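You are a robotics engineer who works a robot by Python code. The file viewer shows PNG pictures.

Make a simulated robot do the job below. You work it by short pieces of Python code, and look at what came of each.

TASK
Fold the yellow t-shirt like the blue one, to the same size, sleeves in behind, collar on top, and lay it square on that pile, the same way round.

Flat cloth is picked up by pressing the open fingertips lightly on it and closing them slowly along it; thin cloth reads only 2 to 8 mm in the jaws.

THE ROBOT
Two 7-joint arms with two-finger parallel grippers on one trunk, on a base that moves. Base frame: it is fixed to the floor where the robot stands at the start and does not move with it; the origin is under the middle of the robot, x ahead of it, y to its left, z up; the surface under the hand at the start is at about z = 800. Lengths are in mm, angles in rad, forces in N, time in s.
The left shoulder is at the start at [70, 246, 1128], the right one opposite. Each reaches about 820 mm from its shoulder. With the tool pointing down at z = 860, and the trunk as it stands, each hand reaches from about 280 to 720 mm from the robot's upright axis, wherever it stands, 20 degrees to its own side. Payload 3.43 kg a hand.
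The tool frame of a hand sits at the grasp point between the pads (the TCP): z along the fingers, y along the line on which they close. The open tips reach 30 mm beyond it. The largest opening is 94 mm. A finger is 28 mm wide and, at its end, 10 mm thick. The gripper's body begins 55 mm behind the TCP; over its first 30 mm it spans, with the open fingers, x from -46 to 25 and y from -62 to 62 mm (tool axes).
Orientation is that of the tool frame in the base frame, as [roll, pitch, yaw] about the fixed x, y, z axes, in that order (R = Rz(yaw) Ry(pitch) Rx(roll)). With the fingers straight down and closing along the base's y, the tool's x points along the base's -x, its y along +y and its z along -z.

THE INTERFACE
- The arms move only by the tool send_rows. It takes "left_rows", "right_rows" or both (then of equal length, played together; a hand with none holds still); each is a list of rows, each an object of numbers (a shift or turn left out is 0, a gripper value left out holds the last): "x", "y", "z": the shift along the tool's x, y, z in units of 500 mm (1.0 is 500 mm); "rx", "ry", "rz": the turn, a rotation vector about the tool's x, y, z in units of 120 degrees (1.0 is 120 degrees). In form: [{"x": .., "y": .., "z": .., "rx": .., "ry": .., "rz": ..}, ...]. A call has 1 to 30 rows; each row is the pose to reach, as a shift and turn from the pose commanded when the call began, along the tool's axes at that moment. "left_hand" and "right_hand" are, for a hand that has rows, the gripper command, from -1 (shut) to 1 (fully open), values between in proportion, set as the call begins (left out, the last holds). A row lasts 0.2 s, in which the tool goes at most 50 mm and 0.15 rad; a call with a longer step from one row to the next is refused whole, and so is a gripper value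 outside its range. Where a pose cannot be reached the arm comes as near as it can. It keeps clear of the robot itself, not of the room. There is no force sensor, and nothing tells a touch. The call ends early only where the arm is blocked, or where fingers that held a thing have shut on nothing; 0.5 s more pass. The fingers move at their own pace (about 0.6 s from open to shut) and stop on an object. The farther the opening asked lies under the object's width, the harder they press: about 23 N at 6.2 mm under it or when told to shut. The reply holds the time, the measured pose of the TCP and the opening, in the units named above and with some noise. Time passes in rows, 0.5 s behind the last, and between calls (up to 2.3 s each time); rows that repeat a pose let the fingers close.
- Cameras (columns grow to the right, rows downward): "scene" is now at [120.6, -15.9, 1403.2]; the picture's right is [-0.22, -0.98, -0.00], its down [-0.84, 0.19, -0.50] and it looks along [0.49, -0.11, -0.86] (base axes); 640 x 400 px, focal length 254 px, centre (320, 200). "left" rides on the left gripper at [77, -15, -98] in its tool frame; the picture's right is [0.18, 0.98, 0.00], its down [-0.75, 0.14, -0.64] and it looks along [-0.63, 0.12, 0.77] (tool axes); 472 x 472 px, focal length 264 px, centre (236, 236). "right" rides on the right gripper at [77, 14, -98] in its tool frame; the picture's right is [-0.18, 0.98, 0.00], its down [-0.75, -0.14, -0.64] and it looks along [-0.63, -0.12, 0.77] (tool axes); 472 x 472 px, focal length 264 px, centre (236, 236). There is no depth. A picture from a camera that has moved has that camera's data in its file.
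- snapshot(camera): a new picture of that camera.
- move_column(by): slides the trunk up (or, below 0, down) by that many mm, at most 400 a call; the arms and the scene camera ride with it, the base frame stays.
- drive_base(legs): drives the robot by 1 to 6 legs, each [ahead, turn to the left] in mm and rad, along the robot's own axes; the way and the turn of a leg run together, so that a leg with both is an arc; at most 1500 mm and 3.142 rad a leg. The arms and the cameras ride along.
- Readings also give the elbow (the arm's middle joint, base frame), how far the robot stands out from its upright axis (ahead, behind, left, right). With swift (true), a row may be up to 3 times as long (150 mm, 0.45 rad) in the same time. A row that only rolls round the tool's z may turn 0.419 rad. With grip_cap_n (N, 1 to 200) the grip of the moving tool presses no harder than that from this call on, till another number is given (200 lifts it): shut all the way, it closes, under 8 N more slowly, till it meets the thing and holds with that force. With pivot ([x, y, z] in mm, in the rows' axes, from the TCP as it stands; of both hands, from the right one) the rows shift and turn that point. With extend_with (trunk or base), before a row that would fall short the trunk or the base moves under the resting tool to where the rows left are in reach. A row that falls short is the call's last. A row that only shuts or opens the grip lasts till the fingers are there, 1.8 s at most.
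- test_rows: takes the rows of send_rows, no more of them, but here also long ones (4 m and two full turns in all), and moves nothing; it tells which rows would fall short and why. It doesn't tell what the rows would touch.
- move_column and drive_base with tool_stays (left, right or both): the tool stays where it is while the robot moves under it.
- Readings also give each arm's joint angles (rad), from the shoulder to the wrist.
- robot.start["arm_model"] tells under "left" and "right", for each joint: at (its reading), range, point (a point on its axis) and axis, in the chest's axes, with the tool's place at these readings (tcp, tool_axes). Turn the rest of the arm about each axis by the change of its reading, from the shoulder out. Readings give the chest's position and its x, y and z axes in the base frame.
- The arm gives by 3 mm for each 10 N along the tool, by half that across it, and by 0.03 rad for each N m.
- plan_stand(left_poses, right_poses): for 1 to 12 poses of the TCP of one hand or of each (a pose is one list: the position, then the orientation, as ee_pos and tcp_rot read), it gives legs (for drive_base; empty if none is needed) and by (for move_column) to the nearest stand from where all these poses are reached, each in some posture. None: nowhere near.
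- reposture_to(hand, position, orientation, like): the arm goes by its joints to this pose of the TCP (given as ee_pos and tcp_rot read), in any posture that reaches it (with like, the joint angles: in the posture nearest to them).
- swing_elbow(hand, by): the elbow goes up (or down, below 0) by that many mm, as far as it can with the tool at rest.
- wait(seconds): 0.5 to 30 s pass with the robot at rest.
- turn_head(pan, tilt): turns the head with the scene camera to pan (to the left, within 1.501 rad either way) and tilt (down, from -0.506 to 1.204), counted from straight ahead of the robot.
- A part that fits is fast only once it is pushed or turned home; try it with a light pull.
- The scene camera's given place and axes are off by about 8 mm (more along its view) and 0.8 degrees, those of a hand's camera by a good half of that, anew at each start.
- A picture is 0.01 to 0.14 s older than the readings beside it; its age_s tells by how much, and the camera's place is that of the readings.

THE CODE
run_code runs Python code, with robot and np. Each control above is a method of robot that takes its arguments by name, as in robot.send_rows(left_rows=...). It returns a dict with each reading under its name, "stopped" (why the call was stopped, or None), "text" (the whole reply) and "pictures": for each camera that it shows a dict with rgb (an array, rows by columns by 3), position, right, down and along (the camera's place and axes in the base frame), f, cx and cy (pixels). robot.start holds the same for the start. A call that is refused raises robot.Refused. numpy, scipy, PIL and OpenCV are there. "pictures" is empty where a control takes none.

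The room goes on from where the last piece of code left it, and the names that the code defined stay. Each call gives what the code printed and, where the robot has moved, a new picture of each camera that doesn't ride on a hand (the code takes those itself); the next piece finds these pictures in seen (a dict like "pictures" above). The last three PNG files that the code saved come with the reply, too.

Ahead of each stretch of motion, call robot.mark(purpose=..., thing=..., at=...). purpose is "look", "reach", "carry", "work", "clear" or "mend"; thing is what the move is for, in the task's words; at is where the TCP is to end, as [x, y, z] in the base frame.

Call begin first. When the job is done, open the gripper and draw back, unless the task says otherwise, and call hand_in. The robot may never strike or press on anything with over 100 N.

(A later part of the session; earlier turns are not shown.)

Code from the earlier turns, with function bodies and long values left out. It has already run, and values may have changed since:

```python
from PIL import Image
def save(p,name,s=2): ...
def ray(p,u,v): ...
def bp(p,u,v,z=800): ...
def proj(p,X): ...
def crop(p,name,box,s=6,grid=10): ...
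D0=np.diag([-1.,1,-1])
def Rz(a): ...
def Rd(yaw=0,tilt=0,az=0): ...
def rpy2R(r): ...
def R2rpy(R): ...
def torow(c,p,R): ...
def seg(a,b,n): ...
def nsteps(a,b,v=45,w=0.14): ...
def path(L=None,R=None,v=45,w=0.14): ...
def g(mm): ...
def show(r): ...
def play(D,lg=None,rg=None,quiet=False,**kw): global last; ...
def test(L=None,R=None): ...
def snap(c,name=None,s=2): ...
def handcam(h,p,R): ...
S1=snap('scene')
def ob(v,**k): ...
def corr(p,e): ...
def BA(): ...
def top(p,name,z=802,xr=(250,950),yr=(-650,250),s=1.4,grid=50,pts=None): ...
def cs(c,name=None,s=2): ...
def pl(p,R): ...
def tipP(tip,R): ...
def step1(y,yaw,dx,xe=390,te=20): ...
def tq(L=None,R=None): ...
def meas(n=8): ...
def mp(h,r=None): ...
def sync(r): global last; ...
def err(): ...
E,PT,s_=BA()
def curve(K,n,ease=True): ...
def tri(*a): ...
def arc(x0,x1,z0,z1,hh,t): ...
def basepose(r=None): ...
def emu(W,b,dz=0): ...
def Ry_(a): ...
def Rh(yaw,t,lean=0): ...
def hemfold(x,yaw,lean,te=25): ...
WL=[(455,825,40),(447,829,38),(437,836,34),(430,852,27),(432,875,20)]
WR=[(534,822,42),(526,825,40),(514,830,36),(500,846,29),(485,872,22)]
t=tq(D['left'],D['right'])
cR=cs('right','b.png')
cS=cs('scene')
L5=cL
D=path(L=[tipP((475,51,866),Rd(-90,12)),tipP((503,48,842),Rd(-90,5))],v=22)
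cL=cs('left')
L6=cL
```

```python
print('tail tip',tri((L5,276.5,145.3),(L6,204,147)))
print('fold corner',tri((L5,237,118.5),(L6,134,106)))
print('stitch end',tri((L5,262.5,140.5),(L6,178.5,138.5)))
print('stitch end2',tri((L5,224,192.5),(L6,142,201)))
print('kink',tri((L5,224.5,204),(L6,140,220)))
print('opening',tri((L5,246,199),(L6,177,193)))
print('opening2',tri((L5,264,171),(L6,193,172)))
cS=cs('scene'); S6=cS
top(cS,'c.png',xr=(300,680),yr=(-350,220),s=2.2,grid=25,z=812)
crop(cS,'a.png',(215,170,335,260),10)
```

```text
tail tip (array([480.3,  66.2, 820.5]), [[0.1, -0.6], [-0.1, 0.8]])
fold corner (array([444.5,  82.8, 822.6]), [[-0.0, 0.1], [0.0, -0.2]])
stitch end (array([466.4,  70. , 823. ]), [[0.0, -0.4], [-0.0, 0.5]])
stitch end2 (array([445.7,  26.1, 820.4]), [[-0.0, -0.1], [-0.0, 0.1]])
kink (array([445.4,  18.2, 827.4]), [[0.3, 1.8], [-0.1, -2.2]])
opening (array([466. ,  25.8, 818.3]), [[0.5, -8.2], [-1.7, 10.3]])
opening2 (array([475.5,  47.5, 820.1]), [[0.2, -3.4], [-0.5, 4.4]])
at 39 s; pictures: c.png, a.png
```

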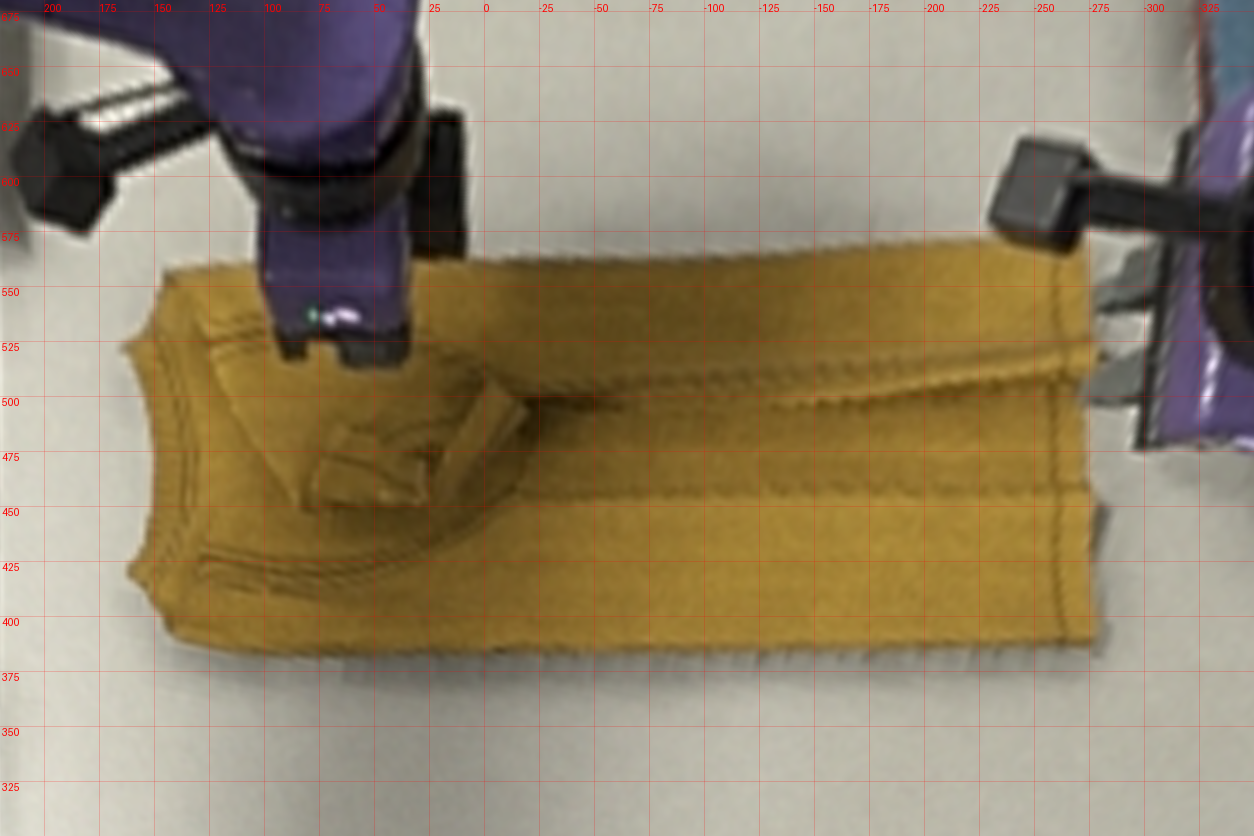

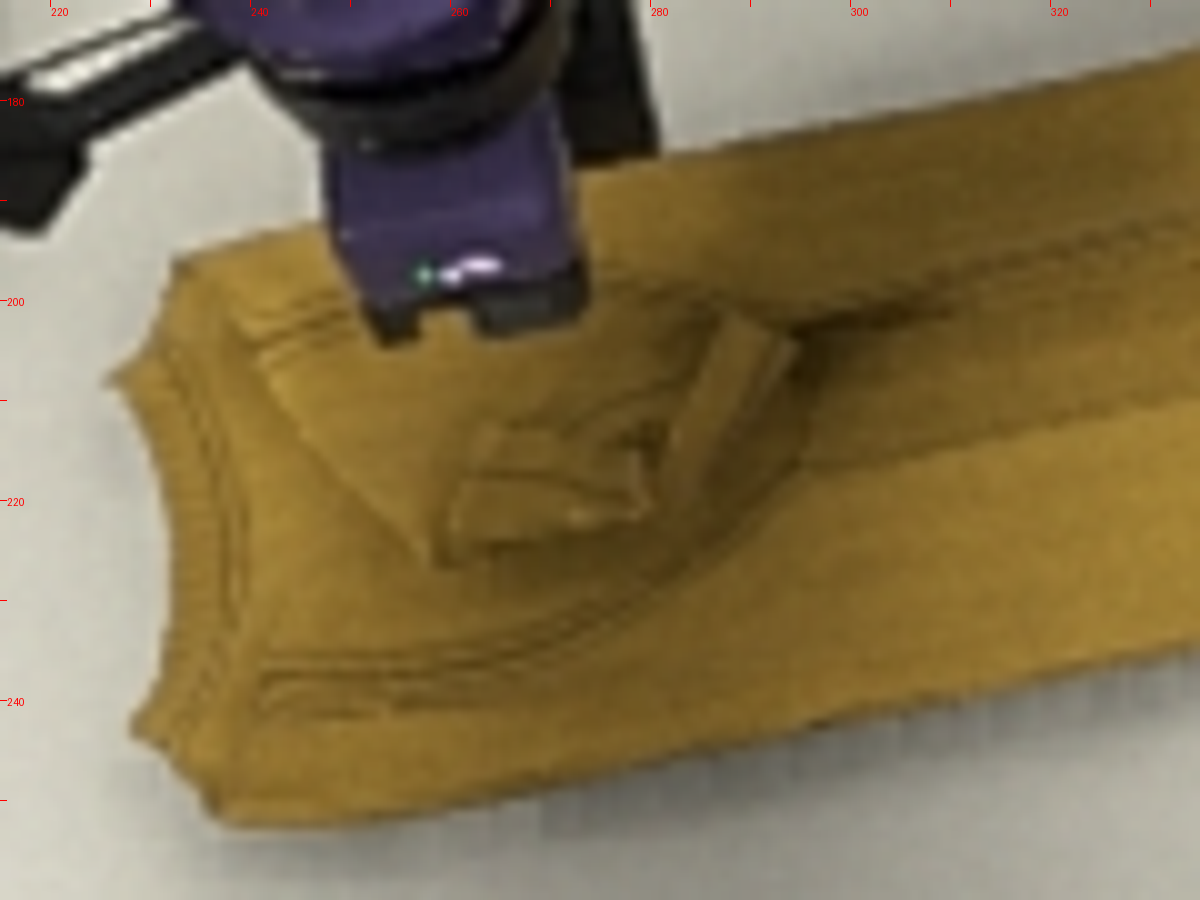

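```python
robot.mark(purpose='mend',thing='yellow t-shirt, stroke the sleeve tip flat',at=[445,44,844])
W=[(512,44,826,3),(513,42,816,0),(503,42,814,0),(489,42,814,0),(475,43,814,0),(460,44,814,0),(445,45,814,0)]
D={'left':[tipP(w[:3],Rd(-90,w[3])) for w in W]}
r=play(D,quiet=True); err()
cL=cs('left','a.png'); top(cL,'b.png',xr=(360,600),yr=(-60,190),s=4,grid=10,z=818)
cS=cs('scene'); top(cS,'c.png',xr=(300,680),yr=(-350,220),s=2.2,grid=25,z=812)
```

```text
left err [ 0.8 -0.1 -0.8] rot [ 0.17 -0.02 -0.1 ] gap 0.0
right err [-0.06 -0.2  -0.22] rot [-0.    0.08  0.3 ] gap 21.7
at 40 s; pictures: scene, a.png, b.png, c.png
```

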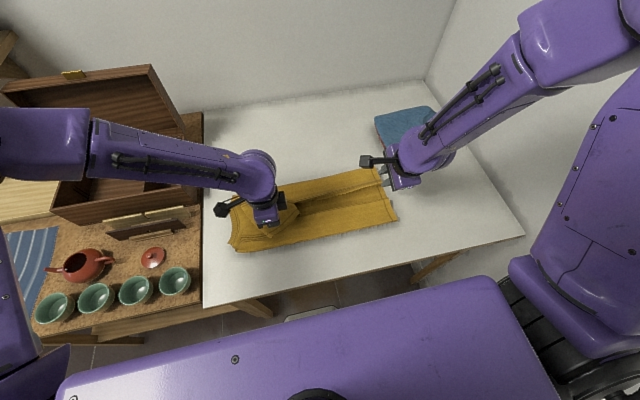

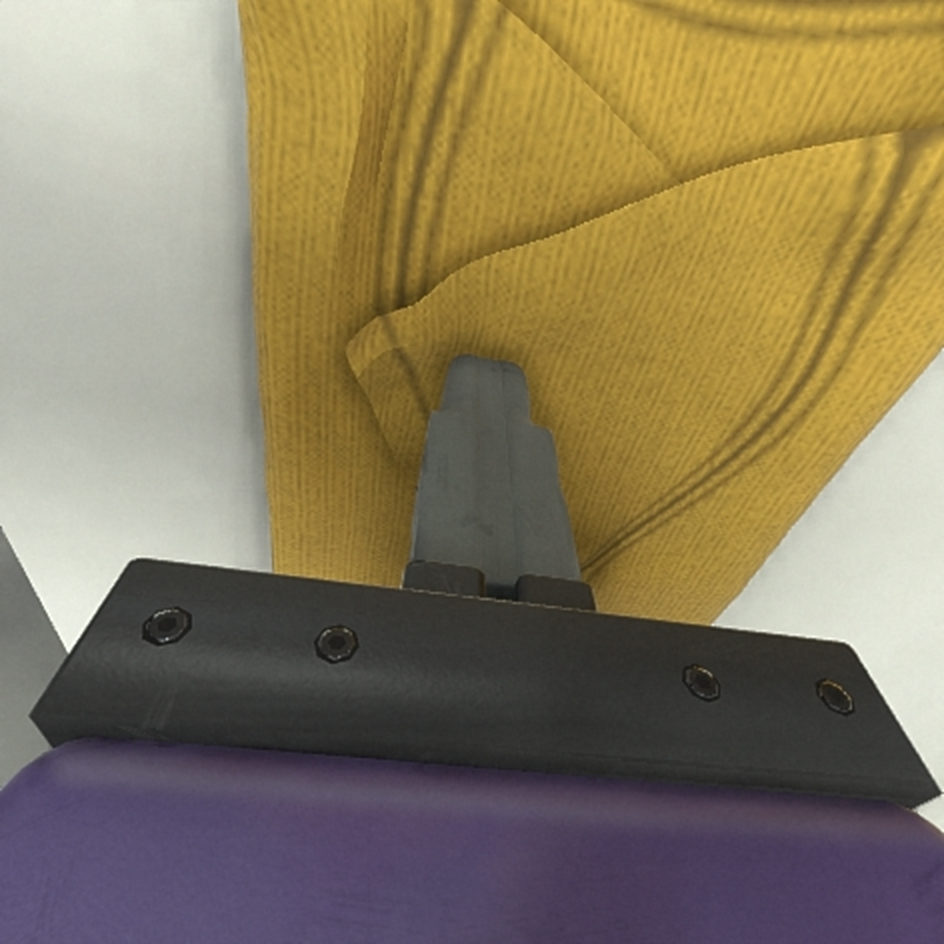

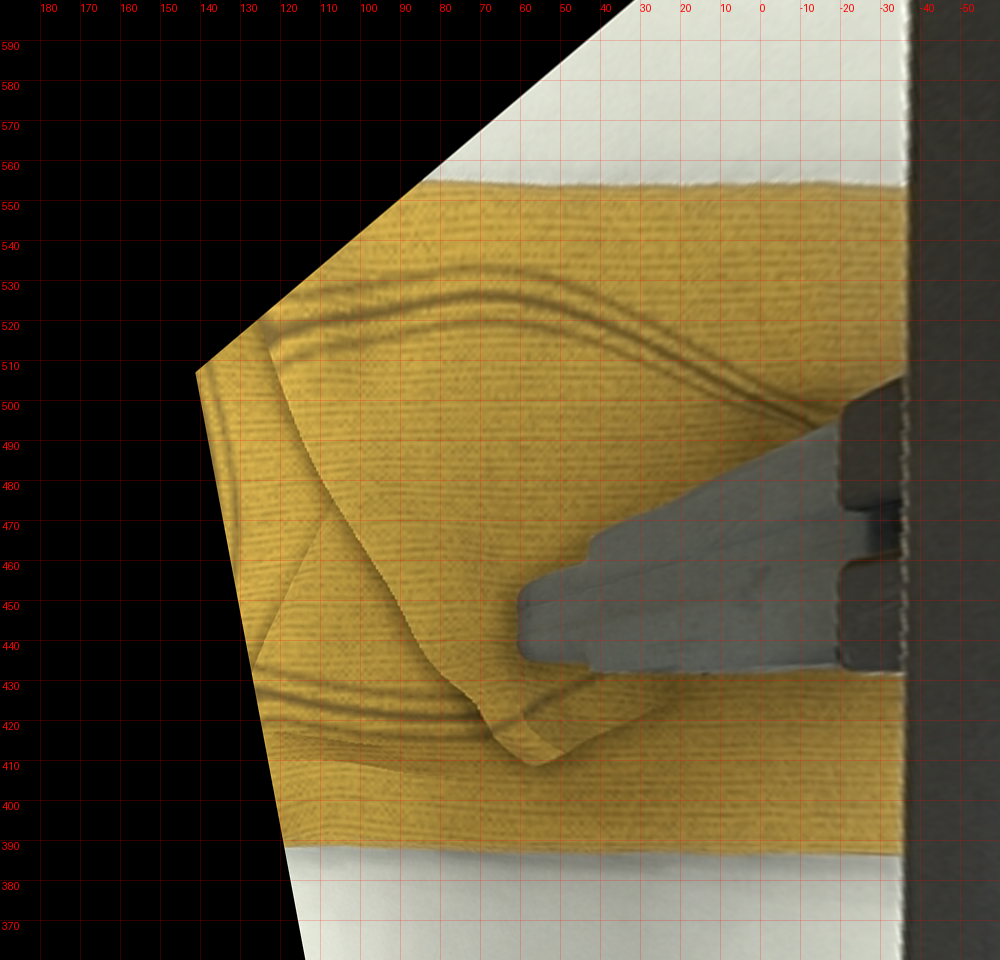

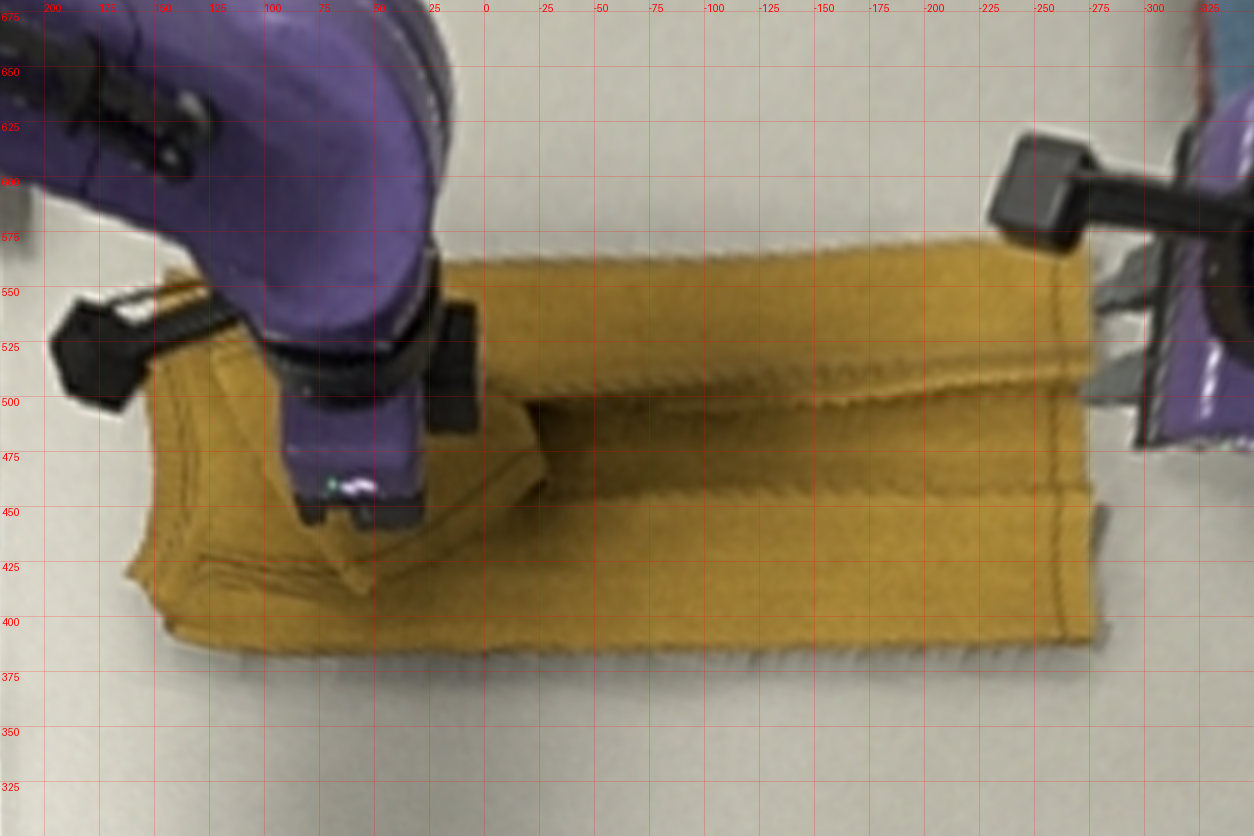

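```python
def hemfold(x,yaw,lean,t0=-5,te=-12,y0=-263):
    W=[tipP((x,y0,870),Rh(yaw,t0,lean)),tipP((x,y0,803),Rh(yaw,t0,lean))]
    for t in [.15,.3,.45,.6,.75,.9,1]:
        y,z=arc(y0,122,803,828,130,t); W.append(tipP((x,y,z),Rh(yaw,t0+(te-t0)*t,lean)))
    return W
for b in [(45,0,-14),(45,0,-17),(45,0,-20),(45,0,-23),(85,-10,-17),(85,-10,-20)]:
  for ll,lr in [(0,0),(0,-6)]:
    L=[((470,30,920),Rd(-110,0)),((560,-50,930),Rd(-150))]+emu(hemfold(548,180,ll),b)
    R=[((450,-265,900),Rd(-70,15)),((430,-220,910),Rd(-30))]+emu(hemfold(408,0,lr),b)
    print('Lfar',b,ll,lr,tq(L,R))
```

```text
Lfar (45, 0, -14) 0 0 left hand would fall short: row 3, 4, 5 (row 3: joint 2 at its end (1 is at the shoulder); short by 11.0 mm and 0.035 rad
Lfar (45, 0, -14) 0 -6 left hand would fall short: row 3, 4, 5 (row 3: joint 2 at its end (1 is at the shoulder); short by 11.0 mm and 0.035 rad
Lfar (45, 0, -17) 0 0 left hand would fall short: row 4 (row 4: the arm would meet the robot's body; short by 22.0 mm and 0.0 rad | right hand would fall short: row 10 (row 10: the arm would meet the robot's body; short by 10.0 mm and 0.0 rad
Lfar (45, 0, -17) 0 -6 left hand would fall short: row 4 (row 4: the arm would meet the robot's body; short by 22.0 mm and 0.0 rad | right hand would fall short: row 10 (row 10: the arm would meet the robot's body; short by 7.0 mm and 0.0 rad
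Lfar (45, 0, -20) 0 0 right hand would fall short: row 10 (row 10: the arm would meet the robot's body; short by 22.0 mm and 0.0 rad
Lfar (45, 0, -20) 0 -6 right hand would fall short: row 10 (row 10: the arm would meet the robot's body; short by 33.0 mm and 0.017 rad
Lfar (45, 0, -23) 0 0 right hand would fall short: row 10 (row 10: the arm would meet the robot's body; short by 45.0 mm and 0.017 rad
Lfar (45, 0, -23) 0 -6 right hand would fall short: row 10 (row 10: the arm would meet the robot's body; short by 56.0 mm and 0.017 rad
Lfar (85, -10, -17) 0 0 right hand would fall short: row 10 (row 10: the arm would meet the robot's body; short by 11.0 mm and 0.0 rad
Lfar (85, -10, -17) 0 -6 right hand would fall short: row 10 (row 10: the arm would meet the robot's body; short by 32.0 mm and 0.017 rad
Lfar (85, -10, -20) 0 0 right hand would fall short: row 10 (row 10: the arm would meet the robot's body; short by 43.0 mm and 0.017 rad
Lfar (85, -10, -20) 0 -6 right hand would fall short: row 10 (row 10: the arm would meet the robot's body; short by 56.0 mm and 0.017 rad
at 40 s; pictures: scene
```

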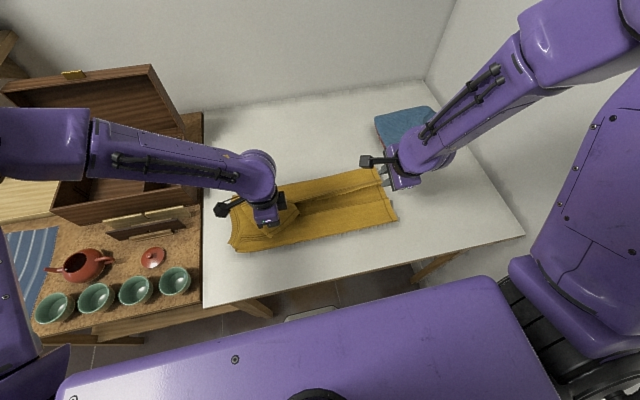

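```python
for dz in [0,-60]:
 for b in [(45,0,-17),(45,0,-19),(45,0,-21)]:
  for te in [-12,-22]:
    L=[((470,30,920),Rd(-110,0)),((560,-50,930),Rd(-150))]+emu(hemfold(548,180,0,te=te),b,dz)
    R=[((450,-265,900),Rd(-70,15)),((430,-220,910),Rd(-30))]+emu(hemfold(408,0,0,te=te),b,dz)
    print(dz,b,te,tq(L,R))
```

```text
0 (45, 0, -17) -12 left hand would fall short: row 4 (row 4: the arm would meet the robot's body; short by 22.0 mm and 0.0 rad | right hand would fall short: row 10 (row 10: the arm would meet the robot's body; short by 10.0 mm and 0.0 rad
0 (45, 0, -17) -22 left hand would fall short: row 4 (row 4: the arm would meet the robot's body; short by 22.0 mm and 0.0 rad
0 (45, 0, -19) -12 right hand would fall short: row 10 (row 10: the arm would meet the robot's body; short by 22.0 mm and 0.0 rad
0 (45, 0, -19) -22 every row is in reach
0 (45, 0, -21) -12 right hand would fall short: row 10 (row 10: the arm would meet the robot's body; short by 21.0 mm and 0.0 rad
0 (45, 0, -21) -22 every row is in reach
-60 (45, 0, -17) -12 right hand would fall short: row 10 (row 10: the arm would meet the robot's body; short by 11.0 mm and 0.0 rad
-60 (45, 0, -17) -22 every row is in reach
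-60 (45, 0, -19) -12 right hand would fall short: row 10 (row 10: the arm would meet the robot's body; short by 22.0 mm and 0.0 rad
-60 (45, 0, -19) -22 every row is in reach
-60 (45, 0, -21) -12 right hand would fall short: row 10 (row 10: the arm would meet the robot's body; short by 22.0 mm and 0.0 rad
-60 (45, 0, -21) -22 every row is in reach
at 40 s; pictures: scene
```

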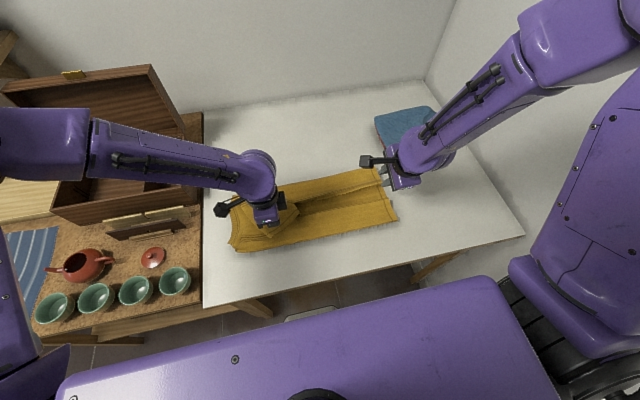

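```python
robot.mark(purpose='look',thing='room for the base at the table, on the way to the hem',at=[295,-270,908])
L=[tipP((443,44,845),Rd(-92)),tipP((485,15,895),Rd(-130)),tipP((560,-35,905),Rd(-178))]
R=[tipP((470,-262,880),Rd(-85,20)),tipP((385,-266,890),Rd(-48,2)),tipP((285,-270,880),Rd(-5,20,180))]
D=path(L,R,v=[16,35,35],w=0.14)
t=tq(D['left'],D['right']); print(len(D['left']),t)
if t.startswith('every'):
    r=play(D,lg=40,rg=40); err()
cL=cs('left','a.png'); cR=cs('right','b.png'); cS=cs('scene'); top(cS,'c.png',xr=(300,680),yr=(-350,220),s=2.2,grid=25,z=812)
```

```text
14 right hand would fall short: row 14 (row 14: joint 4 at its end (1 is at the shoulder); short by 9.0 mm and 0.07 rad
at 40 s; pictures: scene, a.png, b.png, c.png
```

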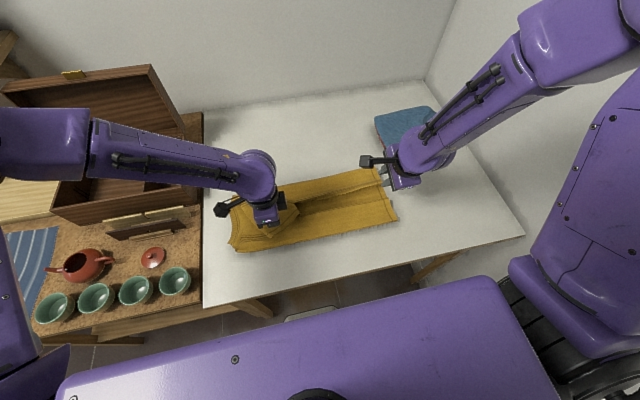

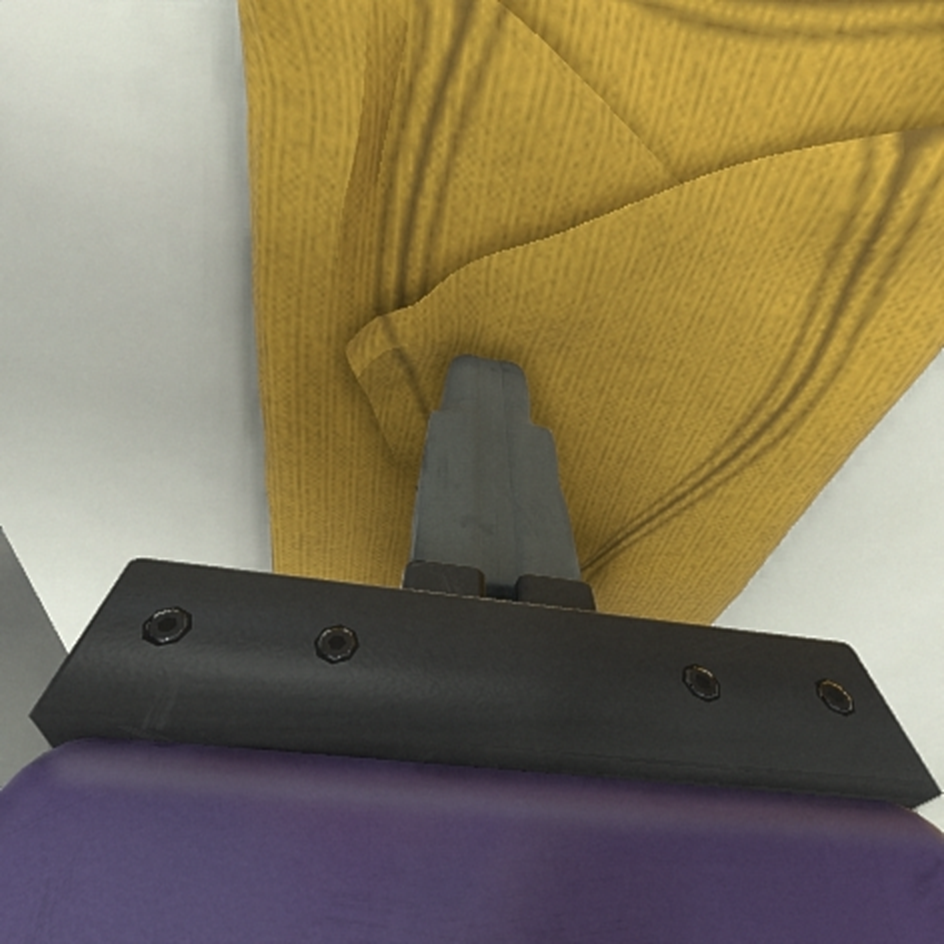

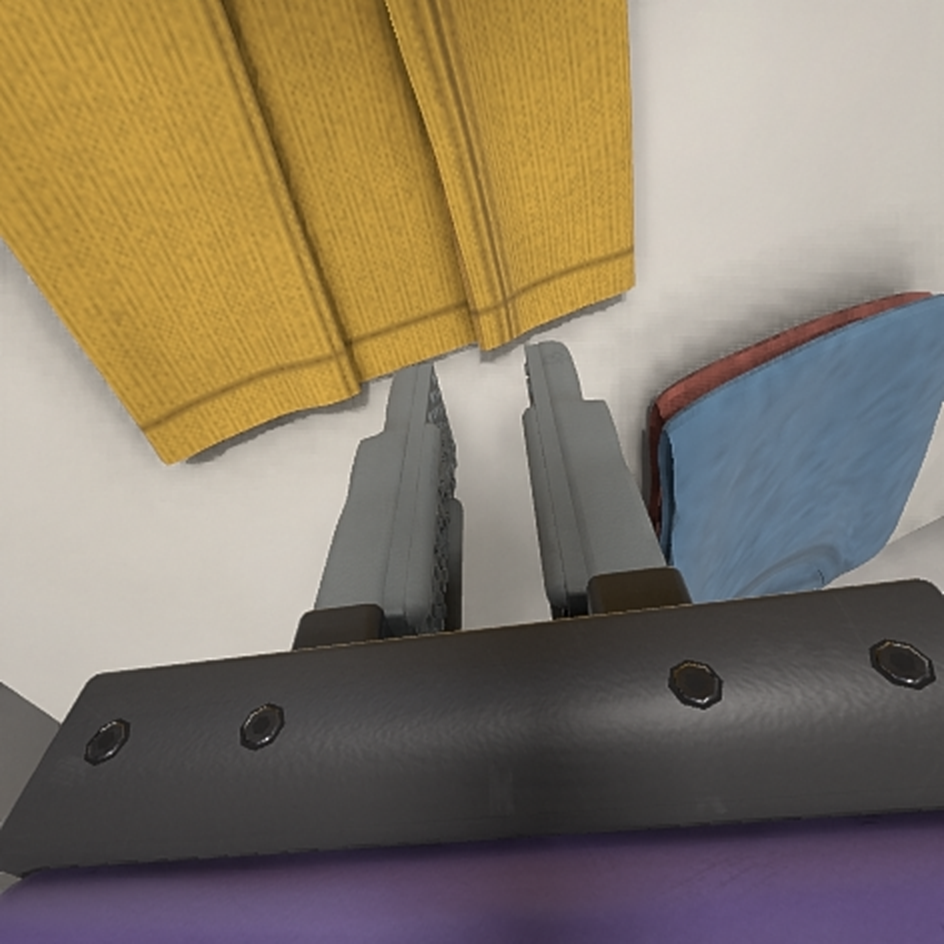

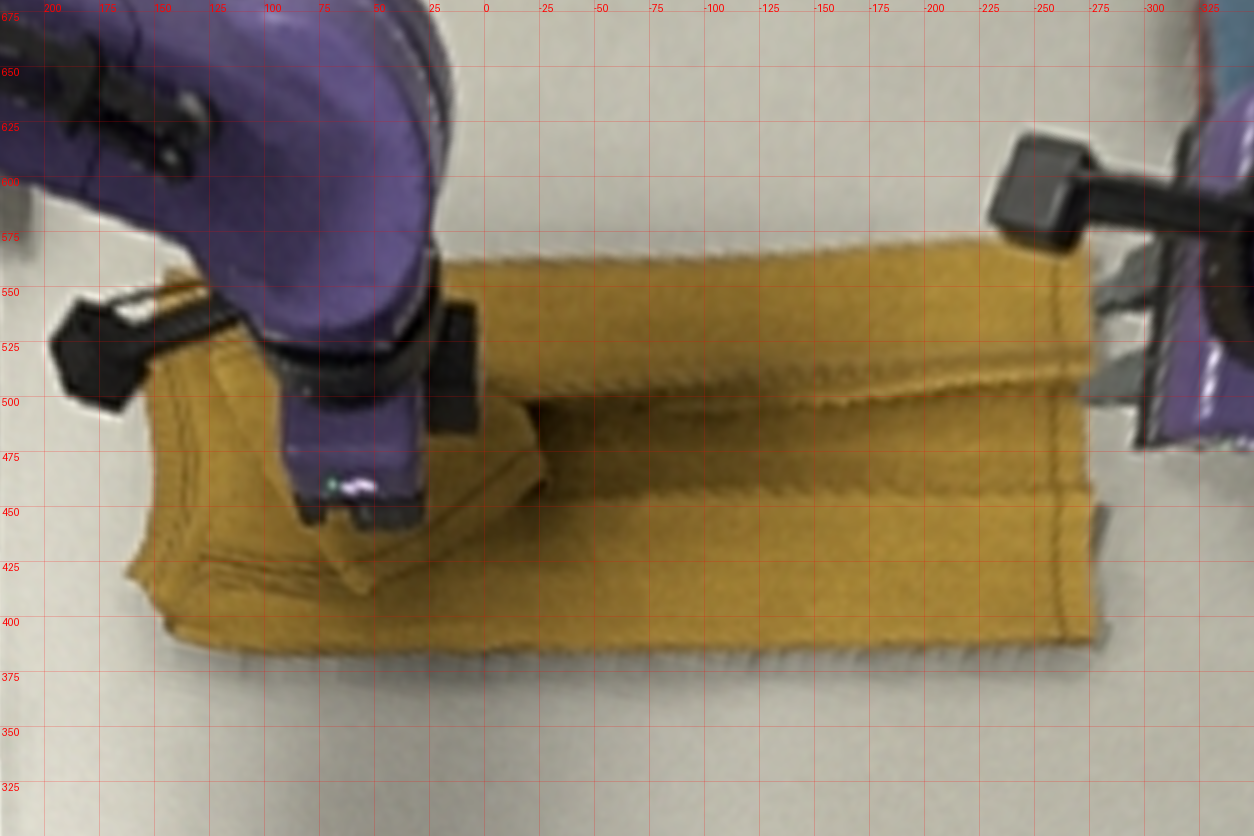

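```python
L=[tipP((443,44,845),Rd(-92)),tipP((485,15,895),Rd(-130)),tipP((560,-35,905),Rd(-178))]
R=[tipP((470,-262,878),Rd(-85,20)),tipP((385,-270,875),Rd(-48,0)),tipP((283,-280,850),Rd(-5,23,180))]
D=path(L,R,v=[16,35,35],w=0.14)
t=tq(D['left'],D['right']); print(len(D['left']),t)
if t.startswith('every'):
    r=play(D,rg=40); err()
cL=cs('left','a.png'); cR=cs('right','b.png'); cS=cs('scene'); top(cS,'c.png',xr=(300,680),yr=(-350,220),s=2.2,grid=25,z=812)
```

```text
15 every row is in reach
t 44.0 stopped None
  left [560.7, -35.0, 934.4] [-3.14, -0.002, 0.033] gap 0.0 elbow [400.0, 253.0, 1187.0] q [1.808, 0.12, 1.257, 1.34, -0.787, -1.62, -1.475]
  right [295.2, -280.3, 877.7] [-3.108, -0.4, 3.047] gap 39.7 elbow [244.0, -394.0, 1343.0] q [2.719, 0.531, -0.045, 2.463, -0.534, -0.927, 0.871]
  base [46.8, -3.3, 0.001] chest [45.4, 0.0, 1127.9] out [620.0, 270.0, 320.0, 470.0]
left err [ 0.7  0.  -0.6] rot [ 0.1  -0.11 -0.11] gap 0.0
right err [ 0.48 -0.3   0.08] rot [ 0.18 -0.01 -0.07] gap 39.7
at 44 s; pictures: scene, a.png, b.png, c.png
```

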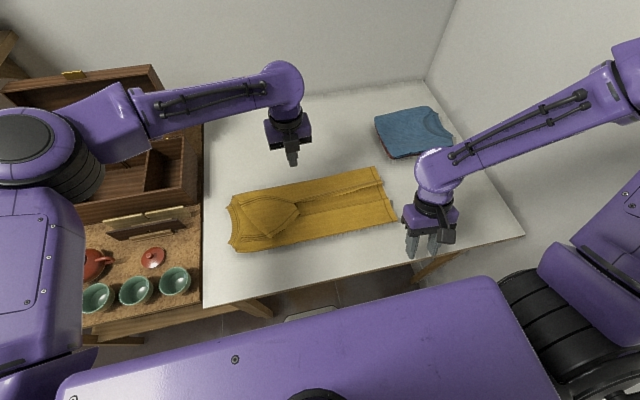

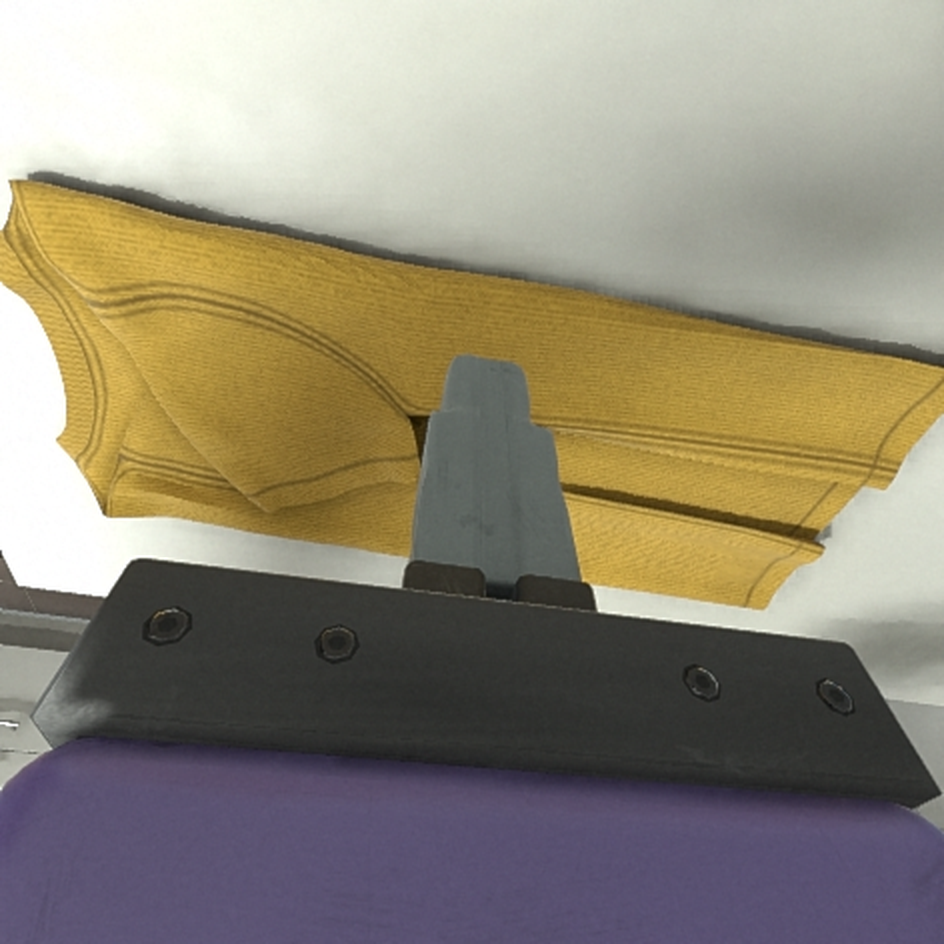

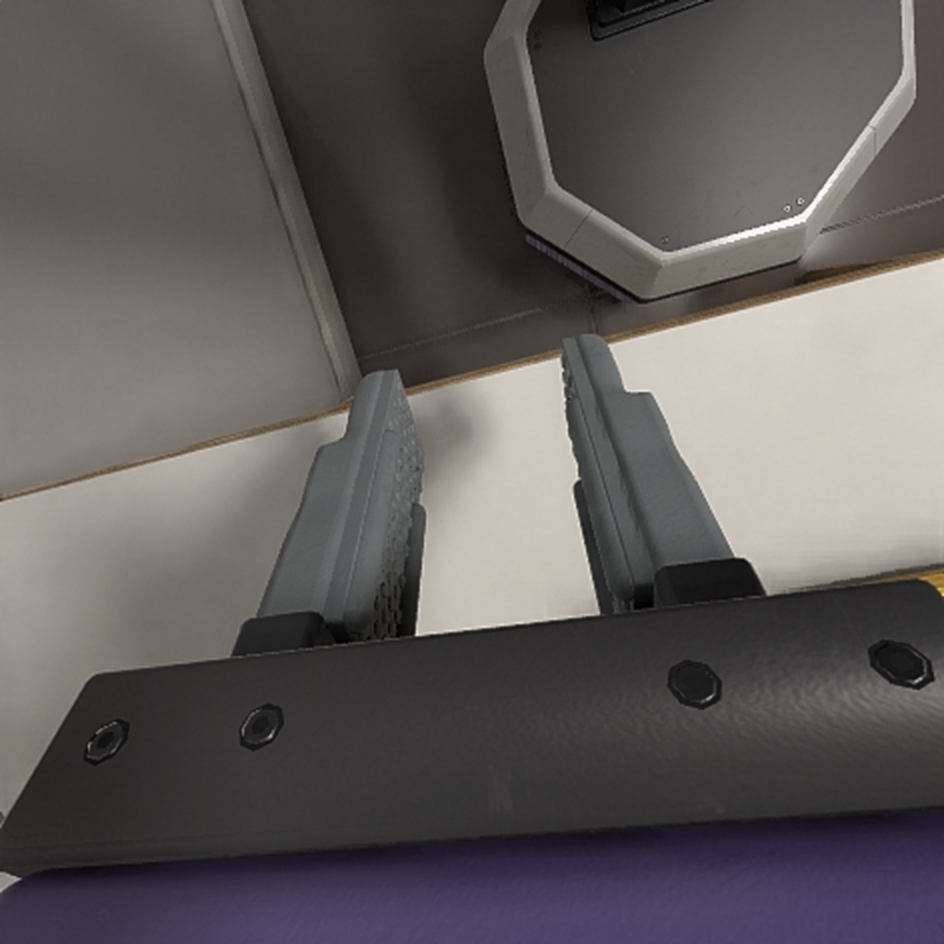

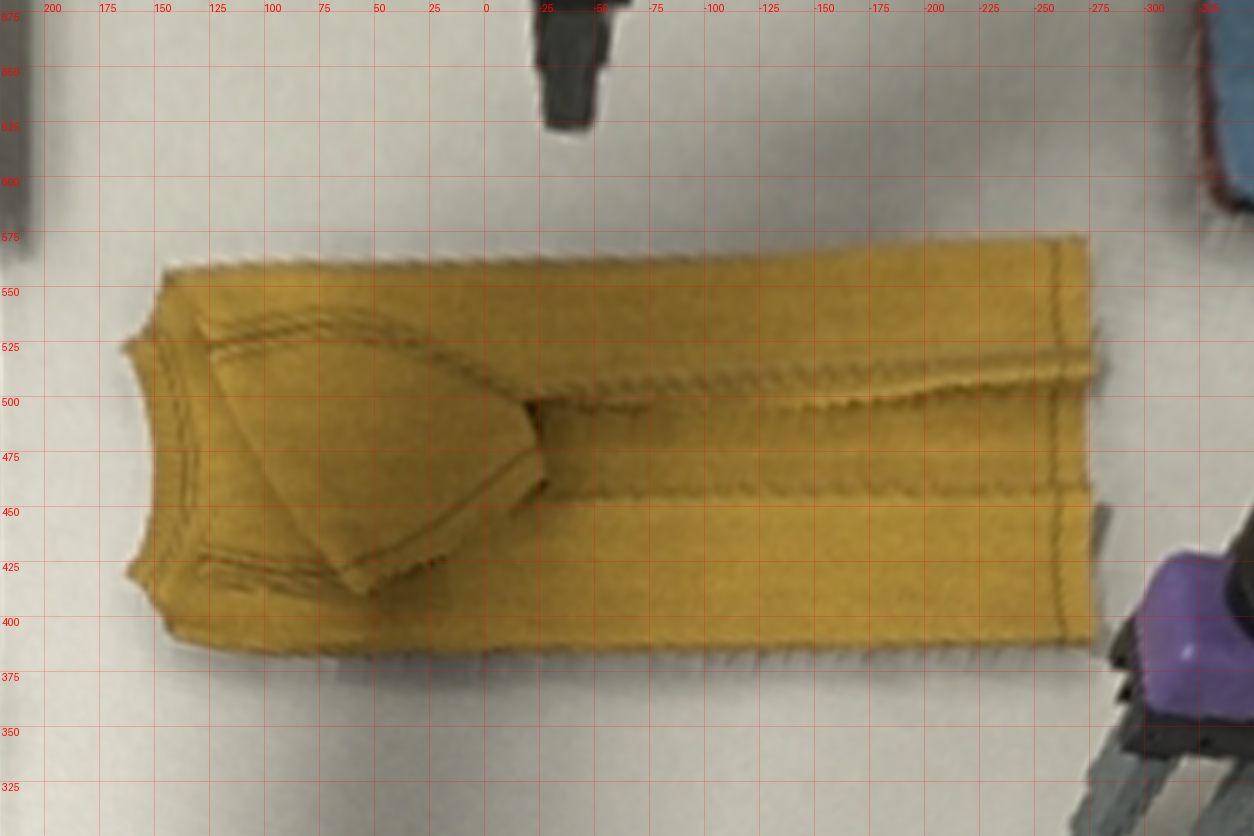

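```python
R7=cR; L7=cL; S7=cS
X,e=tri((cR,322,150),(cS,335,305)); print(X,e)
X2,e=tri((cR,400,130),(cS,287,316)); print(X2,e)
z=(X[2]+X2[2])/2
for nm,uv in {'c1':(243,28),'c2':(260,108),'c3':(322,150),'c4':(400,130),'c5':(457,47),'col R':(296,20),'col L':(356,0)}.items(): print(nm,bp(cR,*uv,z).round(), bp(cR,*uv,z+50).round())
c0=corr(S1,E['scene'])
print('leg L',[bp(c0,u,v,0).round() for u,v in [(272,307),(271,300),(260,308)]],'leg R',[bp(c0,u,v,0).round() for u,v in [(407,275),(413,275),(406,271)]])
print('skirting',bp(cR,170,196,0).round(),bp(cR,181,190,0).round())
top(cL,'a.png',xr=(340,620),yr=(-320,200),s=2.5,grid=25,z=810)
```

```text
[ 291.2 -115.4  211.9] [[-0.4, -0.9], [-0.3, -0.6]]
[295.5 102.7 168.6] [[-0.1, -0.3], [-0.1, -0.2]]
c1 [ -48. -253.  190.] [ -29. -254.  240.]
c2 [ 144. -253.  190.] [ 152. -254.  240.]
c3 [ 295. -111.  190.] [ 293. -120.  240.]
c4 [295.  93. 190.] [293.  71. 240.]
c5 [140. 234. 190.] [148. 203. 240.]
col R [ -26. -122.  190.] [  -8. -131.  240.]
col L [-24.  20. 190.] [ -6.   3. 240.]
leg L [array([327., 188.,   0.]), array([362., 189.,   0.]), array([335., 249.,   0.])] leg R [array([ 332., -560.,   -0.]), array([ 325., -592.,    0.]), array([ 354., -562.,    0.])]
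skirting [ 326. -655.    0.] [ 314. -606.    0.]
at 44 s; pictures: a.png
```

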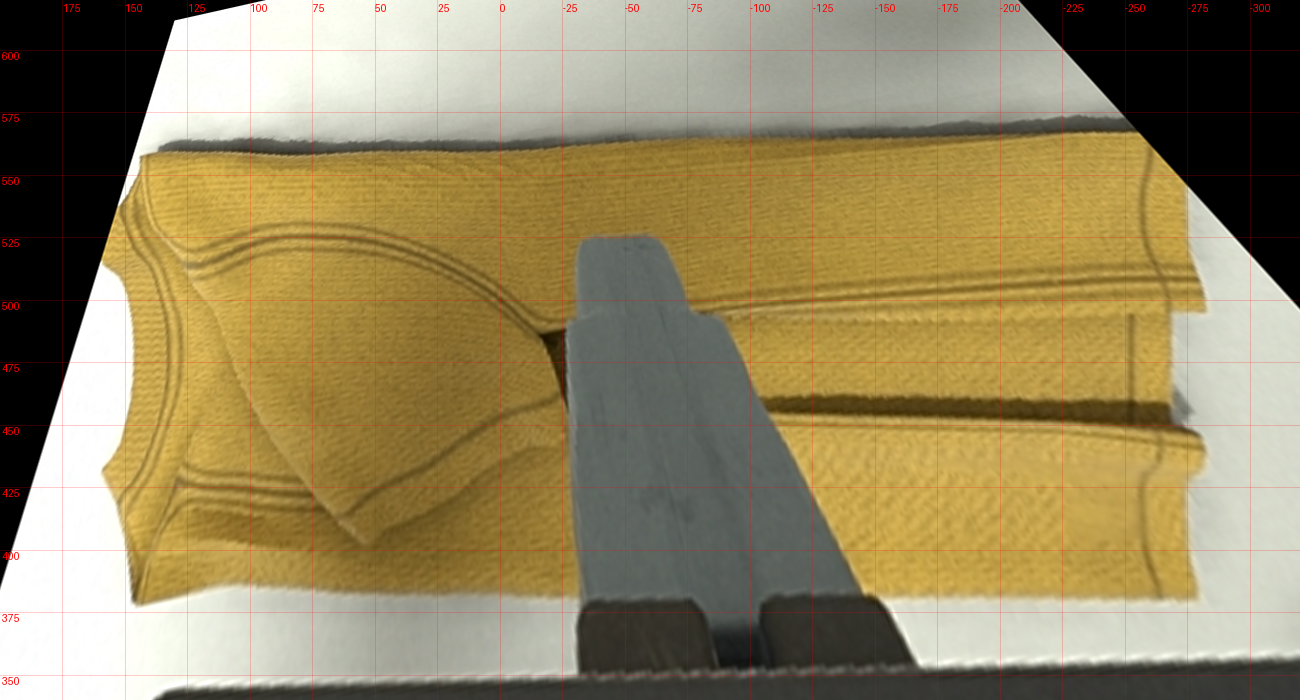

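```python
robot.mark(purpose='reach',thing='yellow t-shirt, both hem corners',at=[547,-263,870])
r=robot.drive_base(legs=[[0,-0.349]],tool_stays='right'); show(r); sync(r); print(basepose())
def Rh(yaw,t,lean=0): return Rd(0,t,-90)@D0@Ry_(lean)@Rz(yaw)@D0
L=[tipP((548,-262,850),Rh(180,-5))]; R=[tipP((407,-262,850),Rh(0,-5))]
D=path(L,R,v=25,w=0.1)
print(tq(D['left'],D['right']))
print(tq(L+hemfold(548,180,0,te=-22)[1:],R+hemfold(407,0,0,te=-22)[1:]))
```

```text
t 47.8 stopped None
  left [517.9, -208.7, 934.9] [-3.138, 0.002, -0.316] gap 0.0 elbow [466.0, 117.0, 1186.0] q [1.803, 0.124, 1.264, 1.34, -0.787, -1.632, -1.47]
  right [295.2, -280.8, 877.2] [-3.103, -0.4, 3.044] gap 39.7 elbow [198.0, -394.0, 1318.0] q [2.407, 0.295, 0.435, 2.149, -0.375, -1.107, 0.864]
  base [47.9, 1.7, -0.35] chest [45.6, -0.2, 1127.3] out [620.0, 270.0, 320.0, 390.0]
(np.float64(45.6), np.float64(-0.2), np.float64(-19.998770869544416))
every row is in reach
every row is in reach
at 48 s; pictures: scene
```

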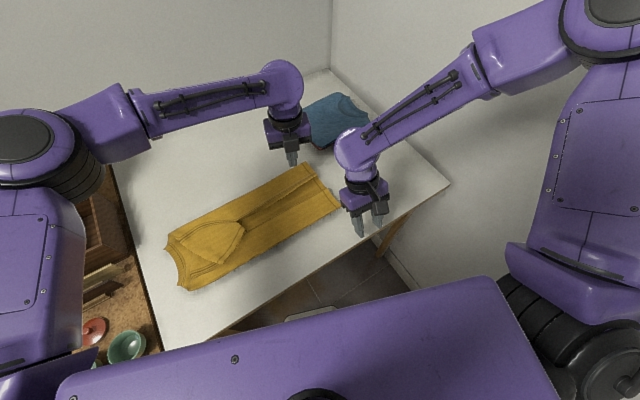

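```python
robot.mark(purpose='reach',thing='yellow t-shirt, both hem corners',at=[548,-262,875])
L=[tipP((548,-262,842),Rh(180,-5))]; R=[tipP((407,-262,842),Rh(0,-5))]
D=path(L,R,v=25,w=0.1)
r=play(D,lg=40,rg=40); err()
cL=cs('left','a.png'); cR=cs('right')
A=top(cL,None,xr=(360,610),yr=(-330,-190),s=4,grid=10,z=806); B=top(cR,None,xr=(360,610),yr=(-330,-190),s=4,grid=10,z=806)
def side(name,*ims):
    W=Image.new('RGB',(sum(i.width for i in ims),max(i.height for i in ims))); x=0
    for i in ims: W.paste(i,(x,0)); x+=i.width
    W.save(name)
side('c.png',A,B); save(cR,'b.png')
```

```text
t 49.5 stopped None
  left [547.8, -264.4, 872.2] [-3.052, 0.0, 0.002] gap 40.0 elbow [419.0, 21.0, 1129.0] q [1.62, -0.253, 1.154, 0.705, -0.714, -1.705, -1.363]
  right [406.8, -264.2, 871.9] [3.056, -0.003, 3.138] gap 39.7 elbow [208.0, -399.0, 1304.0] q [2.34, 0.304, 0.503, 2.007, -0.635, -0.768, 0.756]
  base [47.9, 1.7, -0.35] chest [45.3, 0.1, 1127.6] out [660.0, 270.0, 310.0, 390.0]
left err [-0.2   0.21  0.31] rot [0.13 0.   0.11] gap 40.0
right err [-0.2   0.41  0.01] rot [-0.1   0.17 -0.21] gap 39.7
at 49 s; pictures: scene, a.png, c.png, b.png
```

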